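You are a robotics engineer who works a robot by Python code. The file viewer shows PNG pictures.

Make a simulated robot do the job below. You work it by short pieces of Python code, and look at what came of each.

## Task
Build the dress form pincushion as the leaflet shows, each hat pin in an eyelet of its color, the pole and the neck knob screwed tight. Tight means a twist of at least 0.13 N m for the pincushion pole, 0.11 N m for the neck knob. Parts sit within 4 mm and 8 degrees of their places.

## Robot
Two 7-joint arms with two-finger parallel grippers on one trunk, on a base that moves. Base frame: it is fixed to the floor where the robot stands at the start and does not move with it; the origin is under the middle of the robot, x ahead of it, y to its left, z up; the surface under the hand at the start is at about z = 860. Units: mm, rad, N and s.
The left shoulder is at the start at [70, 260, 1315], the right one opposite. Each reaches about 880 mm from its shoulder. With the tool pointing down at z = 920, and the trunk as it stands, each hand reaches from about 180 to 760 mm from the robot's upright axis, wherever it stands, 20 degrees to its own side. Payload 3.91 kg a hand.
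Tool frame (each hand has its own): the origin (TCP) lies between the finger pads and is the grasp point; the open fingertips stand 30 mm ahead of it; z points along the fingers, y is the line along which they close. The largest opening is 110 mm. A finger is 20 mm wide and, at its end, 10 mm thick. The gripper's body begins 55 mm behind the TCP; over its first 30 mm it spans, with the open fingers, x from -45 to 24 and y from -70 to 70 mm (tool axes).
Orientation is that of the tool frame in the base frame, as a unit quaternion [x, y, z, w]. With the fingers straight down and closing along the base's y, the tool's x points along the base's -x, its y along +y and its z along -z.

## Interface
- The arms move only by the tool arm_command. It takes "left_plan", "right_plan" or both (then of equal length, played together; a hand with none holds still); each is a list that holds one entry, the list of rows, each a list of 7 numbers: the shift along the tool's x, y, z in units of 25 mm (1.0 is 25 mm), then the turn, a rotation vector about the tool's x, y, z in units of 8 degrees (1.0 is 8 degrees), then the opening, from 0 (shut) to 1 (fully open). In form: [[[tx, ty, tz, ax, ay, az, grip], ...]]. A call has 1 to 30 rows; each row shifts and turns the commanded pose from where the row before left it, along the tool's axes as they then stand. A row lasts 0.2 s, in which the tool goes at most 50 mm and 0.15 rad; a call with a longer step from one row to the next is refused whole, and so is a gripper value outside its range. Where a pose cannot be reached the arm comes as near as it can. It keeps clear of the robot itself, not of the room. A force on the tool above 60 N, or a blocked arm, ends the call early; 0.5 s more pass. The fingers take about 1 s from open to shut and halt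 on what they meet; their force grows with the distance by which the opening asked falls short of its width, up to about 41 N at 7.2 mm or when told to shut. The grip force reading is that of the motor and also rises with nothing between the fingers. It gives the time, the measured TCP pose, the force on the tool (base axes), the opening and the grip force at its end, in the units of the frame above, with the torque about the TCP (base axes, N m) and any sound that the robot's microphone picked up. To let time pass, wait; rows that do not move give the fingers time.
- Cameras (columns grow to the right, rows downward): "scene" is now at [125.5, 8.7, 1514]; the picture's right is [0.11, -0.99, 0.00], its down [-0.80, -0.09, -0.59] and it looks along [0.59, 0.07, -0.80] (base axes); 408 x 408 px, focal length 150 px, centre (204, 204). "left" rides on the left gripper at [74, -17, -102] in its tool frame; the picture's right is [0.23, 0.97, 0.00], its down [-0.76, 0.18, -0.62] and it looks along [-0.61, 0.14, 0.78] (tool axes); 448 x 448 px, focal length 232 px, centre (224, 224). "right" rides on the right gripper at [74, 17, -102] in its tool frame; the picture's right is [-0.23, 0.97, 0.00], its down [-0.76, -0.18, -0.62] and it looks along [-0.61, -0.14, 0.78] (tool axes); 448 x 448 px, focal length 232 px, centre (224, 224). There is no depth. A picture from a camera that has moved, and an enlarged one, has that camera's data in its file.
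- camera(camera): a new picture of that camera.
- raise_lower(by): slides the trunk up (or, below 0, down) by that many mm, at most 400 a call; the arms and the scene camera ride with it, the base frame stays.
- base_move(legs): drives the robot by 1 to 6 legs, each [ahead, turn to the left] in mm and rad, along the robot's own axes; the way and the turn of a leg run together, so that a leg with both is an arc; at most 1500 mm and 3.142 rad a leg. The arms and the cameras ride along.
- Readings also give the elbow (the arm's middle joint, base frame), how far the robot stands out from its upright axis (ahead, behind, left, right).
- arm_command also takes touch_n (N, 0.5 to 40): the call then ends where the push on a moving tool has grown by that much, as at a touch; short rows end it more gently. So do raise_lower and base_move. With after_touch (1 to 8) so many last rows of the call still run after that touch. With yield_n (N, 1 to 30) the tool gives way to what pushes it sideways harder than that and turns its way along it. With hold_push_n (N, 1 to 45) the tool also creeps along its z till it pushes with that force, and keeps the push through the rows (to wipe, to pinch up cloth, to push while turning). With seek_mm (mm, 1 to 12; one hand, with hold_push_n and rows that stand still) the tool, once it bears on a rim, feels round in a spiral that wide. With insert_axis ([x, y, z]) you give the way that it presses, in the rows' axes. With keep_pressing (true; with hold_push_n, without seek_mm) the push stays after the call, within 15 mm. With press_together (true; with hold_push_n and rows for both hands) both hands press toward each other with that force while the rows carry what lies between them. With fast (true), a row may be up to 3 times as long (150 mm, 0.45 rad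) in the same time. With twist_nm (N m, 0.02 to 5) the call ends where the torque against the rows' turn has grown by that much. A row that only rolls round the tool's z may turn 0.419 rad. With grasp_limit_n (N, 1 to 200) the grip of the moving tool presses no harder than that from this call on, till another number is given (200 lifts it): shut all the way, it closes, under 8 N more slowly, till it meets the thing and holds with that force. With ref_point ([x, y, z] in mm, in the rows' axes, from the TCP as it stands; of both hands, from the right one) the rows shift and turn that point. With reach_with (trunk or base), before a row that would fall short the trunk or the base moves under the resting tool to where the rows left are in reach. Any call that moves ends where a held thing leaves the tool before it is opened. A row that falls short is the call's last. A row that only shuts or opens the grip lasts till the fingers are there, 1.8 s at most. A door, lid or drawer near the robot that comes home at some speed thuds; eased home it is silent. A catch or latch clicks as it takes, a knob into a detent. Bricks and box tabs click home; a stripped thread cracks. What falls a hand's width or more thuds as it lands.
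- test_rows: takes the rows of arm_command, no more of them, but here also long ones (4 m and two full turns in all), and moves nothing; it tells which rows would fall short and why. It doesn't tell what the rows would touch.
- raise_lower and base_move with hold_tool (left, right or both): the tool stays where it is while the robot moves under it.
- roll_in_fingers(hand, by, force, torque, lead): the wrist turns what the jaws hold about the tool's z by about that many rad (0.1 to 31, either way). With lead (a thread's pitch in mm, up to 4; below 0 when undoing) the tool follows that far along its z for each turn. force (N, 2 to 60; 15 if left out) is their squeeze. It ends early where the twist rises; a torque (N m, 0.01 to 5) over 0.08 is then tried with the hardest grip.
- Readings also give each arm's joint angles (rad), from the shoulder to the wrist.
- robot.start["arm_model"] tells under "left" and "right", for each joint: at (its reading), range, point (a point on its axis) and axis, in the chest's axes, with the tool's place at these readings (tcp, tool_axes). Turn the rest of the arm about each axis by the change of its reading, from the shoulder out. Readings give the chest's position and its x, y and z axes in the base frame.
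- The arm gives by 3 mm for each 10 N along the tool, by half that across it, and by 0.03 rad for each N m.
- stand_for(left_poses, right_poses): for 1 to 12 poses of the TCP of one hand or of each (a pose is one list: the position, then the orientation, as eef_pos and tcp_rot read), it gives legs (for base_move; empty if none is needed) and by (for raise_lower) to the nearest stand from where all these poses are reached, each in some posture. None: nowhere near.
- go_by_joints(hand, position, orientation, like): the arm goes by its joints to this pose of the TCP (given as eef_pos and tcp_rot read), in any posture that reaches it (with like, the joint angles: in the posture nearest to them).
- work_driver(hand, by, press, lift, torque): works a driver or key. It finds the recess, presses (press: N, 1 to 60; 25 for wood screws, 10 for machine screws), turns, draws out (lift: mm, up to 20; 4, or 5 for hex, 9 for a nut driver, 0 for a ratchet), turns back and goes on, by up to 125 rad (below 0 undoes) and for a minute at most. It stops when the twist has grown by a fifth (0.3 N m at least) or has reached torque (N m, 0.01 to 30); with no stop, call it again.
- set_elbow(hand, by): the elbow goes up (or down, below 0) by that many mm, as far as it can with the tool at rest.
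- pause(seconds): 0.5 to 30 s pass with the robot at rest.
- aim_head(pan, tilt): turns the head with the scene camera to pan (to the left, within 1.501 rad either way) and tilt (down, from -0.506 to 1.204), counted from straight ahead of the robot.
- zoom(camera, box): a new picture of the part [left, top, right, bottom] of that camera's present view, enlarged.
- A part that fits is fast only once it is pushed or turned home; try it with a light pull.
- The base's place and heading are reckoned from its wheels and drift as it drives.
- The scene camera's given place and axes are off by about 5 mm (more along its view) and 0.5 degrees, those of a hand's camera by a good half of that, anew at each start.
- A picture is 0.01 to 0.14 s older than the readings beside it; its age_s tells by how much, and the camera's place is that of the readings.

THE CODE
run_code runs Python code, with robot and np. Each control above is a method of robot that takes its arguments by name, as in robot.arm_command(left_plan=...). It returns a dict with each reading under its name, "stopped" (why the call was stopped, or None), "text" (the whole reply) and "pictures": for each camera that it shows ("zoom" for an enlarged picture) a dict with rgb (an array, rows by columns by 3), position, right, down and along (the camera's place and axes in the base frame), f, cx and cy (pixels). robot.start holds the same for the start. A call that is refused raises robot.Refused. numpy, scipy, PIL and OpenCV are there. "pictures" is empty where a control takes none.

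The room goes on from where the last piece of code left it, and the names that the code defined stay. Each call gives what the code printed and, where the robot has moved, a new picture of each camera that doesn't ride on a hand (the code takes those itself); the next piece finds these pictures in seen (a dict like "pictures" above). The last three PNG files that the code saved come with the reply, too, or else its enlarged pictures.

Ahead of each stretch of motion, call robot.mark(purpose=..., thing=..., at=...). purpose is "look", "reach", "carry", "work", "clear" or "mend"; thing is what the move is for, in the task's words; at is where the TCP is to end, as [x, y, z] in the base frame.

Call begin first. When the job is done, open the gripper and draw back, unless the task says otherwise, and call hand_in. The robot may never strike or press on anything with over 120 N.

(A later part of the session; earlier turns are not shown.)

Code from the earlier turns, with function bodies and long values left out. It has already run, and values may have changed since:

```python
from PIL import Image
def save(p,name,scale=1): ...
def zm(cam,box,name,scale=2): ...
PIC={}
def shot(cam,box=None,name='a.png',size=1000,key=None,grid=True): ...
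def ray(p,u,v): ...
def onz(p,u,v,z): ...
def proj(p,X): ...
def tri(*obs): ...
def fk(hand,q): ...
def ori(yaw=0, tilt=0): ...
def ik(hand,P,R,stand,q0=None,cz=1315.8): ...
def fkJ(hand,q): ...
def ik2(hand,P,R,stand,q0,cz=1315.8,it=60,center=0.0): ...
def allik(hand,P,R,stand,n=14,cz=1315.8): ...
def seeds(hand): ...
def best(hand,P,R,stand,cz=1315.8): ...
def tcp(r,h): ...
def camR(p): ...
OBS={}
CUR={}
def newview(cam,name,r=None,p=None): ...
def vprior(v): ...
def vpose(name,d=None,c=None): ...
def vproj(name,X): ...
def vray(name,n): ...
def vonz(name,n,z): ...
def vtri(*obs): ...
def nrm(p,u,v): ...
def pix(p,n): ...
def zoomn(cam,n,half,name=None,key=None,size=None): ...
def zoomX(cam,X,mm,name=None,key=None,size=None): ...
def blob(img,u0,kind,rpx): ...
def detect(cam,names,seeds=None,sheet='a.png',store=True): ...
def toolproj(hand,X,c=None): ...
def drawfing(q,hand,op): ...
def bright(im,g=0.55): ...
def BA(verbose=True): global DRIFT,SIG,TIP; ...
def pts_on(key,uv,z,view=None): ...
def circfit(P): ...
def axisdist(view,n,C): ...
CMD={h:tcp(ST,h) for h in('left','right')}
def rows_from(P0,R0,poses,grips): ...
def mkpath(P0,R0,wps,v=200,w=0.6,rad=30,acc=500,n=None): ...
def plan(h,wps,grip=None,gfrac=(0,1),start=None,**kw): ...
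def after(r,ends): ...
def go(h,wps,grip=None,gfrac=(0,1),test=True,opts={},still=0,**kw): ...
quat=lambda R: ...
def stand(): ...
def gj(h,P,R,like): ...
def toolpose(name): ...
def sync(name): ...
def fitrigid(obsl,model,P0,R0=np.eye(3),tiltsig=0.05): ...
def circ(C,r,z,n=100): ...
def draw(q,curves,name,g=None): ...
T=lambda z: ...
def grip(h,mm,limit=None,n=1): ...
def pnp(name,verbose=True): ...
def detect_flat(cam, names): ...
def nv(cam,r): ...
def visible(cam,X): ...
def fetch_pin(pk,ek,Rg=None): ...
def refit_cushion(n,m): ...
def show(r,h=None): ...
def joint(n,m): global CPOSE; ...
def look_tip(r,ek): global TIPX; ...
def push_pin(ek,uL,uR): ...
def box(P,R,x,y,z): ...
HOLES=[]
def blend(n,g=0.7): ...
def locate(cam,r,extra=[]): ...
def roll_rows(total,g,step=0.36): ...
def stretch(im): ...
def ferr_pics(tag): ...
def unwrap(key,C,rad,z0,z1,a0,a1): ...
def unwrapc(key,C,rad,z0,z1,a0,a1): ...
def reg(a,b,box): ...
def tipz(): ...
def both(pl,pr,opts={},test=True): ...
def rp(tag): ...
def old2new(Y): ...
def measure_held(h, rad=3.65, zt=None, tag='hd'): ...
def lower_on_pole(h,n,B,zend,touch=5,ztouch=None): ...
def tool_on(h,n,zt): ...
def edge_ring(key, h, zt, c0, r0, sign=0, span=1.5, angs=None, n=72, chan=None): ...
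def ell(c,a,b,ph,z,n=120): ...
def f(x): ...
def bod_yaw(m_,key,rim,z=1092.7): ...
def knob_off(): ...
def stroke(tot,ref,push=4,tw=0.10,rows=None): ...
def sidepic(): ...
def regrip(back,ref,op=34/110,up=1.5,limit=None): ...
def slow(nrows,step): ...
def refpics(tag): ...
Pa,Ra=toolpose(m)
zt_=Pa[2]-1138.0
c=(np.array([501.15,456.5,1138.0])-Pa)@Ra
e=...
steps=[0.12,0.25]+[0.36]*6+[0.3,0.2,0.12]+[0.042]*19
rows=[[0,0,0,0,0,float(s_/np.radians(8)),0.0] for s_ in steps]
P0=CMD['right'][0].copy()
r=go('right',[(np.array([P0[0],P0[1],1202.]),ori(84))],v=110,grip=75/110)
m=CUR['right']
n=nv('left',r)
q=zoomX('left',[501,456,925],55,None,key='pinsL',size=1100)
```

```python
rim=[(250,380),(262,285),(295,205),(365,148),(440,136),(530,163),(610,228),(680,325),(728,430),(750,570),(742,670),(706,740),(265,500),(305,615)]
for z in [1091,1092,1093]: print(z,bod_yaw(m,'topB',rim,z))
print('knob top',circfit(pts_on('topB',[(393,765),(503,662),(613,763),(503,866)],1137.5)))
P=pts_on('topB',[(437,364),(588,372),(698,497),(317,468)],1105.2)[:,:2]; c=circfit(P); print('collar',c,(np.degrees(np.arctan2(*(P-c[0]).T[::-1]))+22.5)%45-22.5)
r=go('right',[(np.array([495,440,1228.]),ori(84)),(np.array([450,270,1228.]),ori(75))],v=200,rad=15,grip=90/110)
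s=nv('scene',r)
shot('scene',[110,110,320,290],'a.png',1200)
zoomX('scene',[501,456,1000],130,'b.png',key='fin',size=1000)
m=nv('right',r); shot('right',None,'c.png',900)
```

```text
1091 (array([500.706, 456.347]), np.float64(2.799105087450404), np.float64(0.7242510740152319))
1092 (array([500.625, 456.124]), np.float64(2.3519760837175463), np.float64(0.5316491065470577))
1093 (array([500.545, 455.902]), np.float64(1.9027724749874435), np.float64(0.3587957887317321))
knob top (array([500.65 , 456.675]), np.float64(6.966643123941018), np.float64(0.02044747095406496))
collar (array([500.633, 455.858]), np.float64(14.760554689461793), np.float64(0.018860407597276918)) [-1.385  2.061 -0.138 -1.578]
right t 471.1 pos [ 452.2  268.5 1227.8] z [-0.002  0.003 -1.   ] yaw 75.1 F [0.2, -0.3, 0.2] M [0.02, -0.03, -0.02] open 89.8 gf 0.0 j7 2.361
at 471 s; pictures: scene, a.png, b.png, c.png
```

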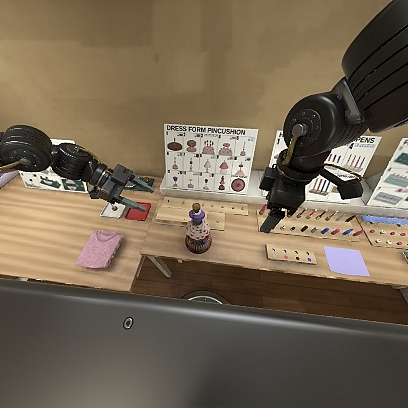

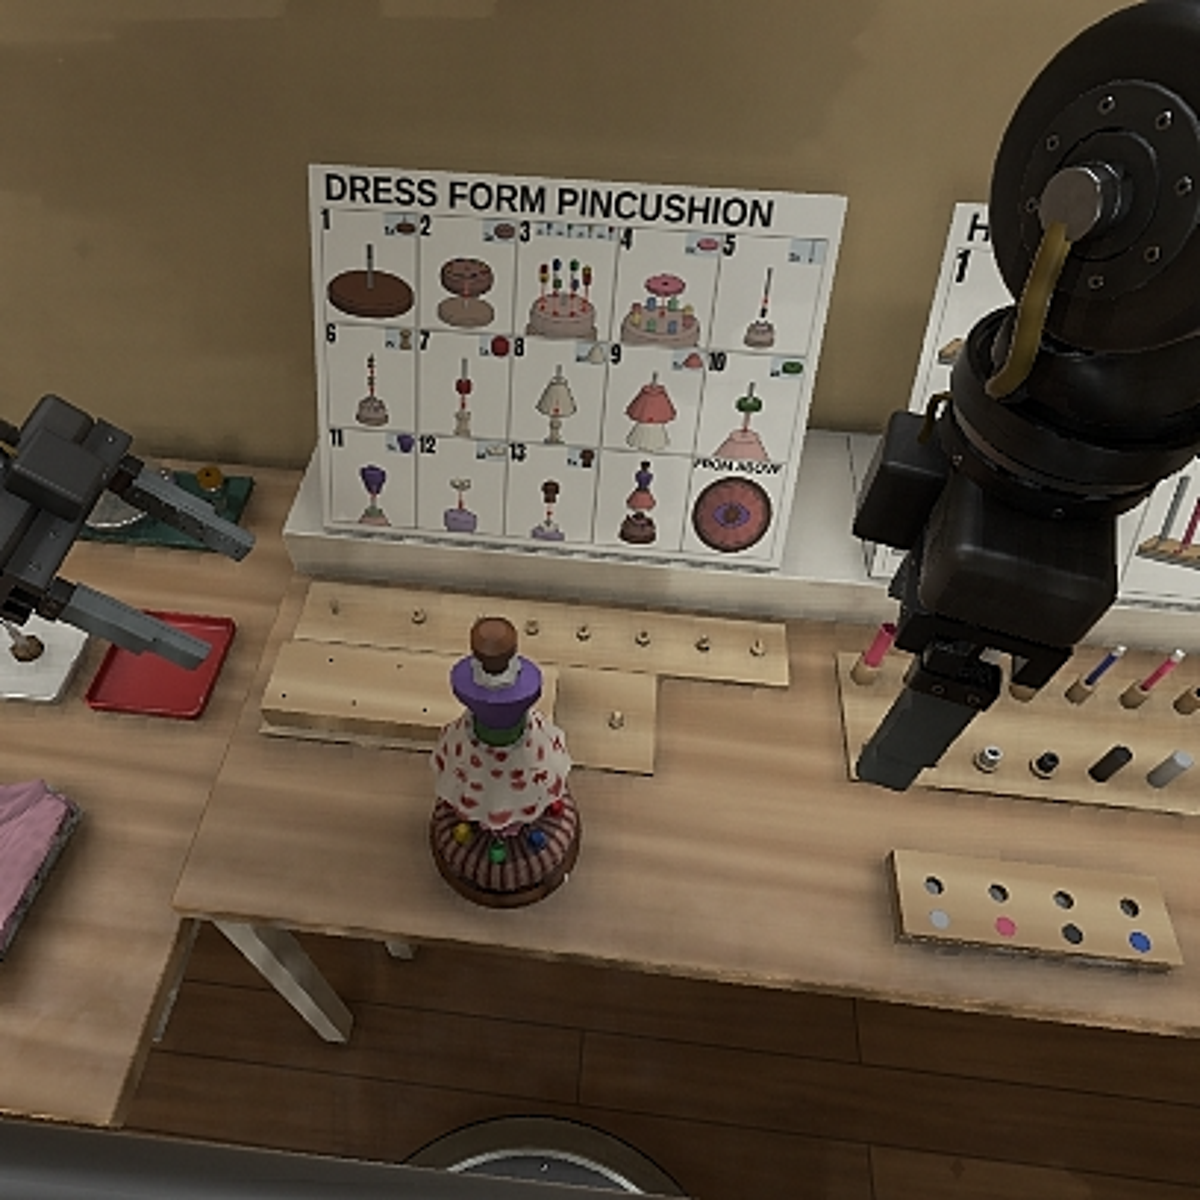

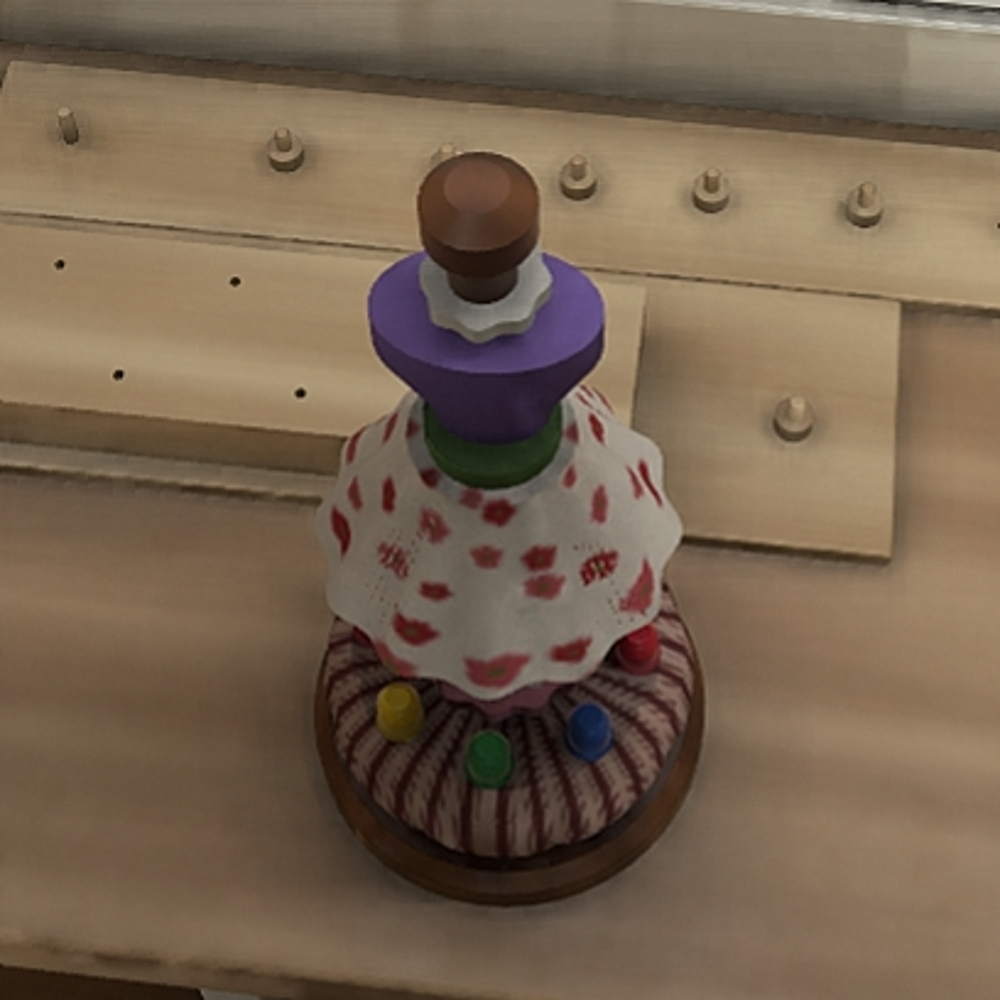

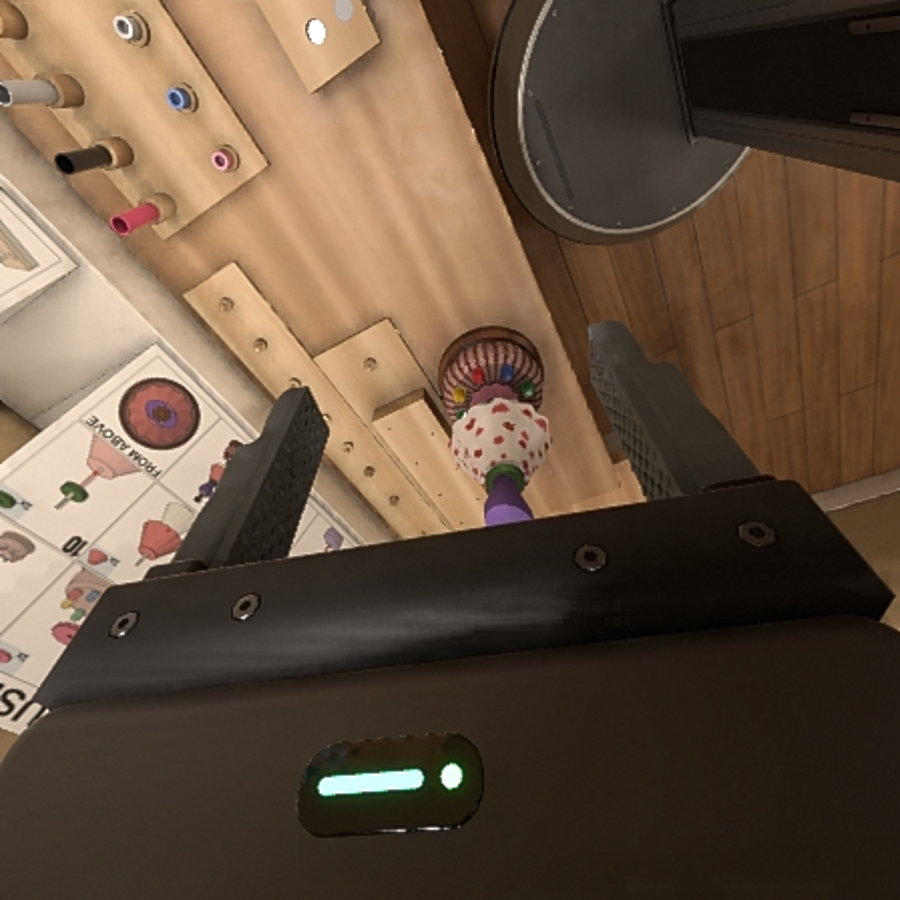

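```python
q=zoomX('right',[501,446,915],70,None,key='t',size=1000)
Image.fromarray(bright(q['rgb'],0.65)[::-1,::-1]).save('a.png')
```

```text
at 471 s; pictures: a.png
```

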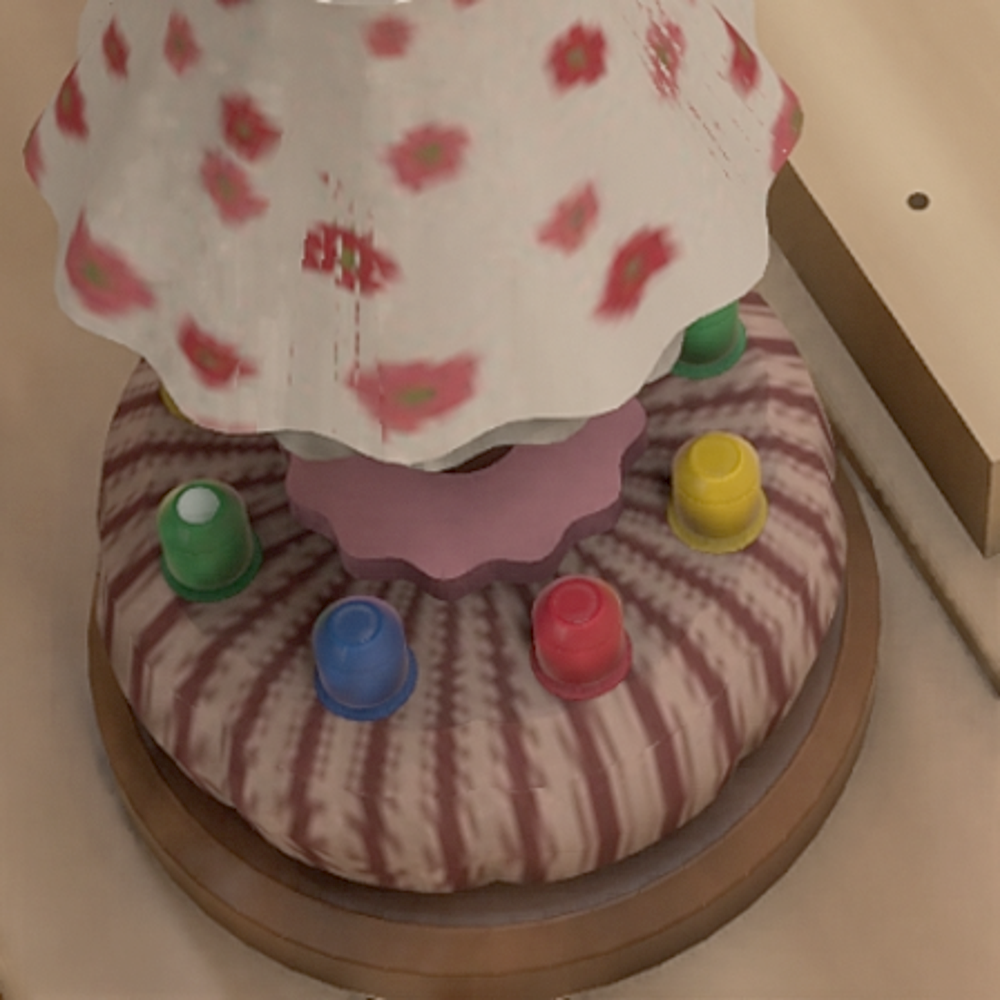

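Request:
hand_in()

```text
Handed in.
```

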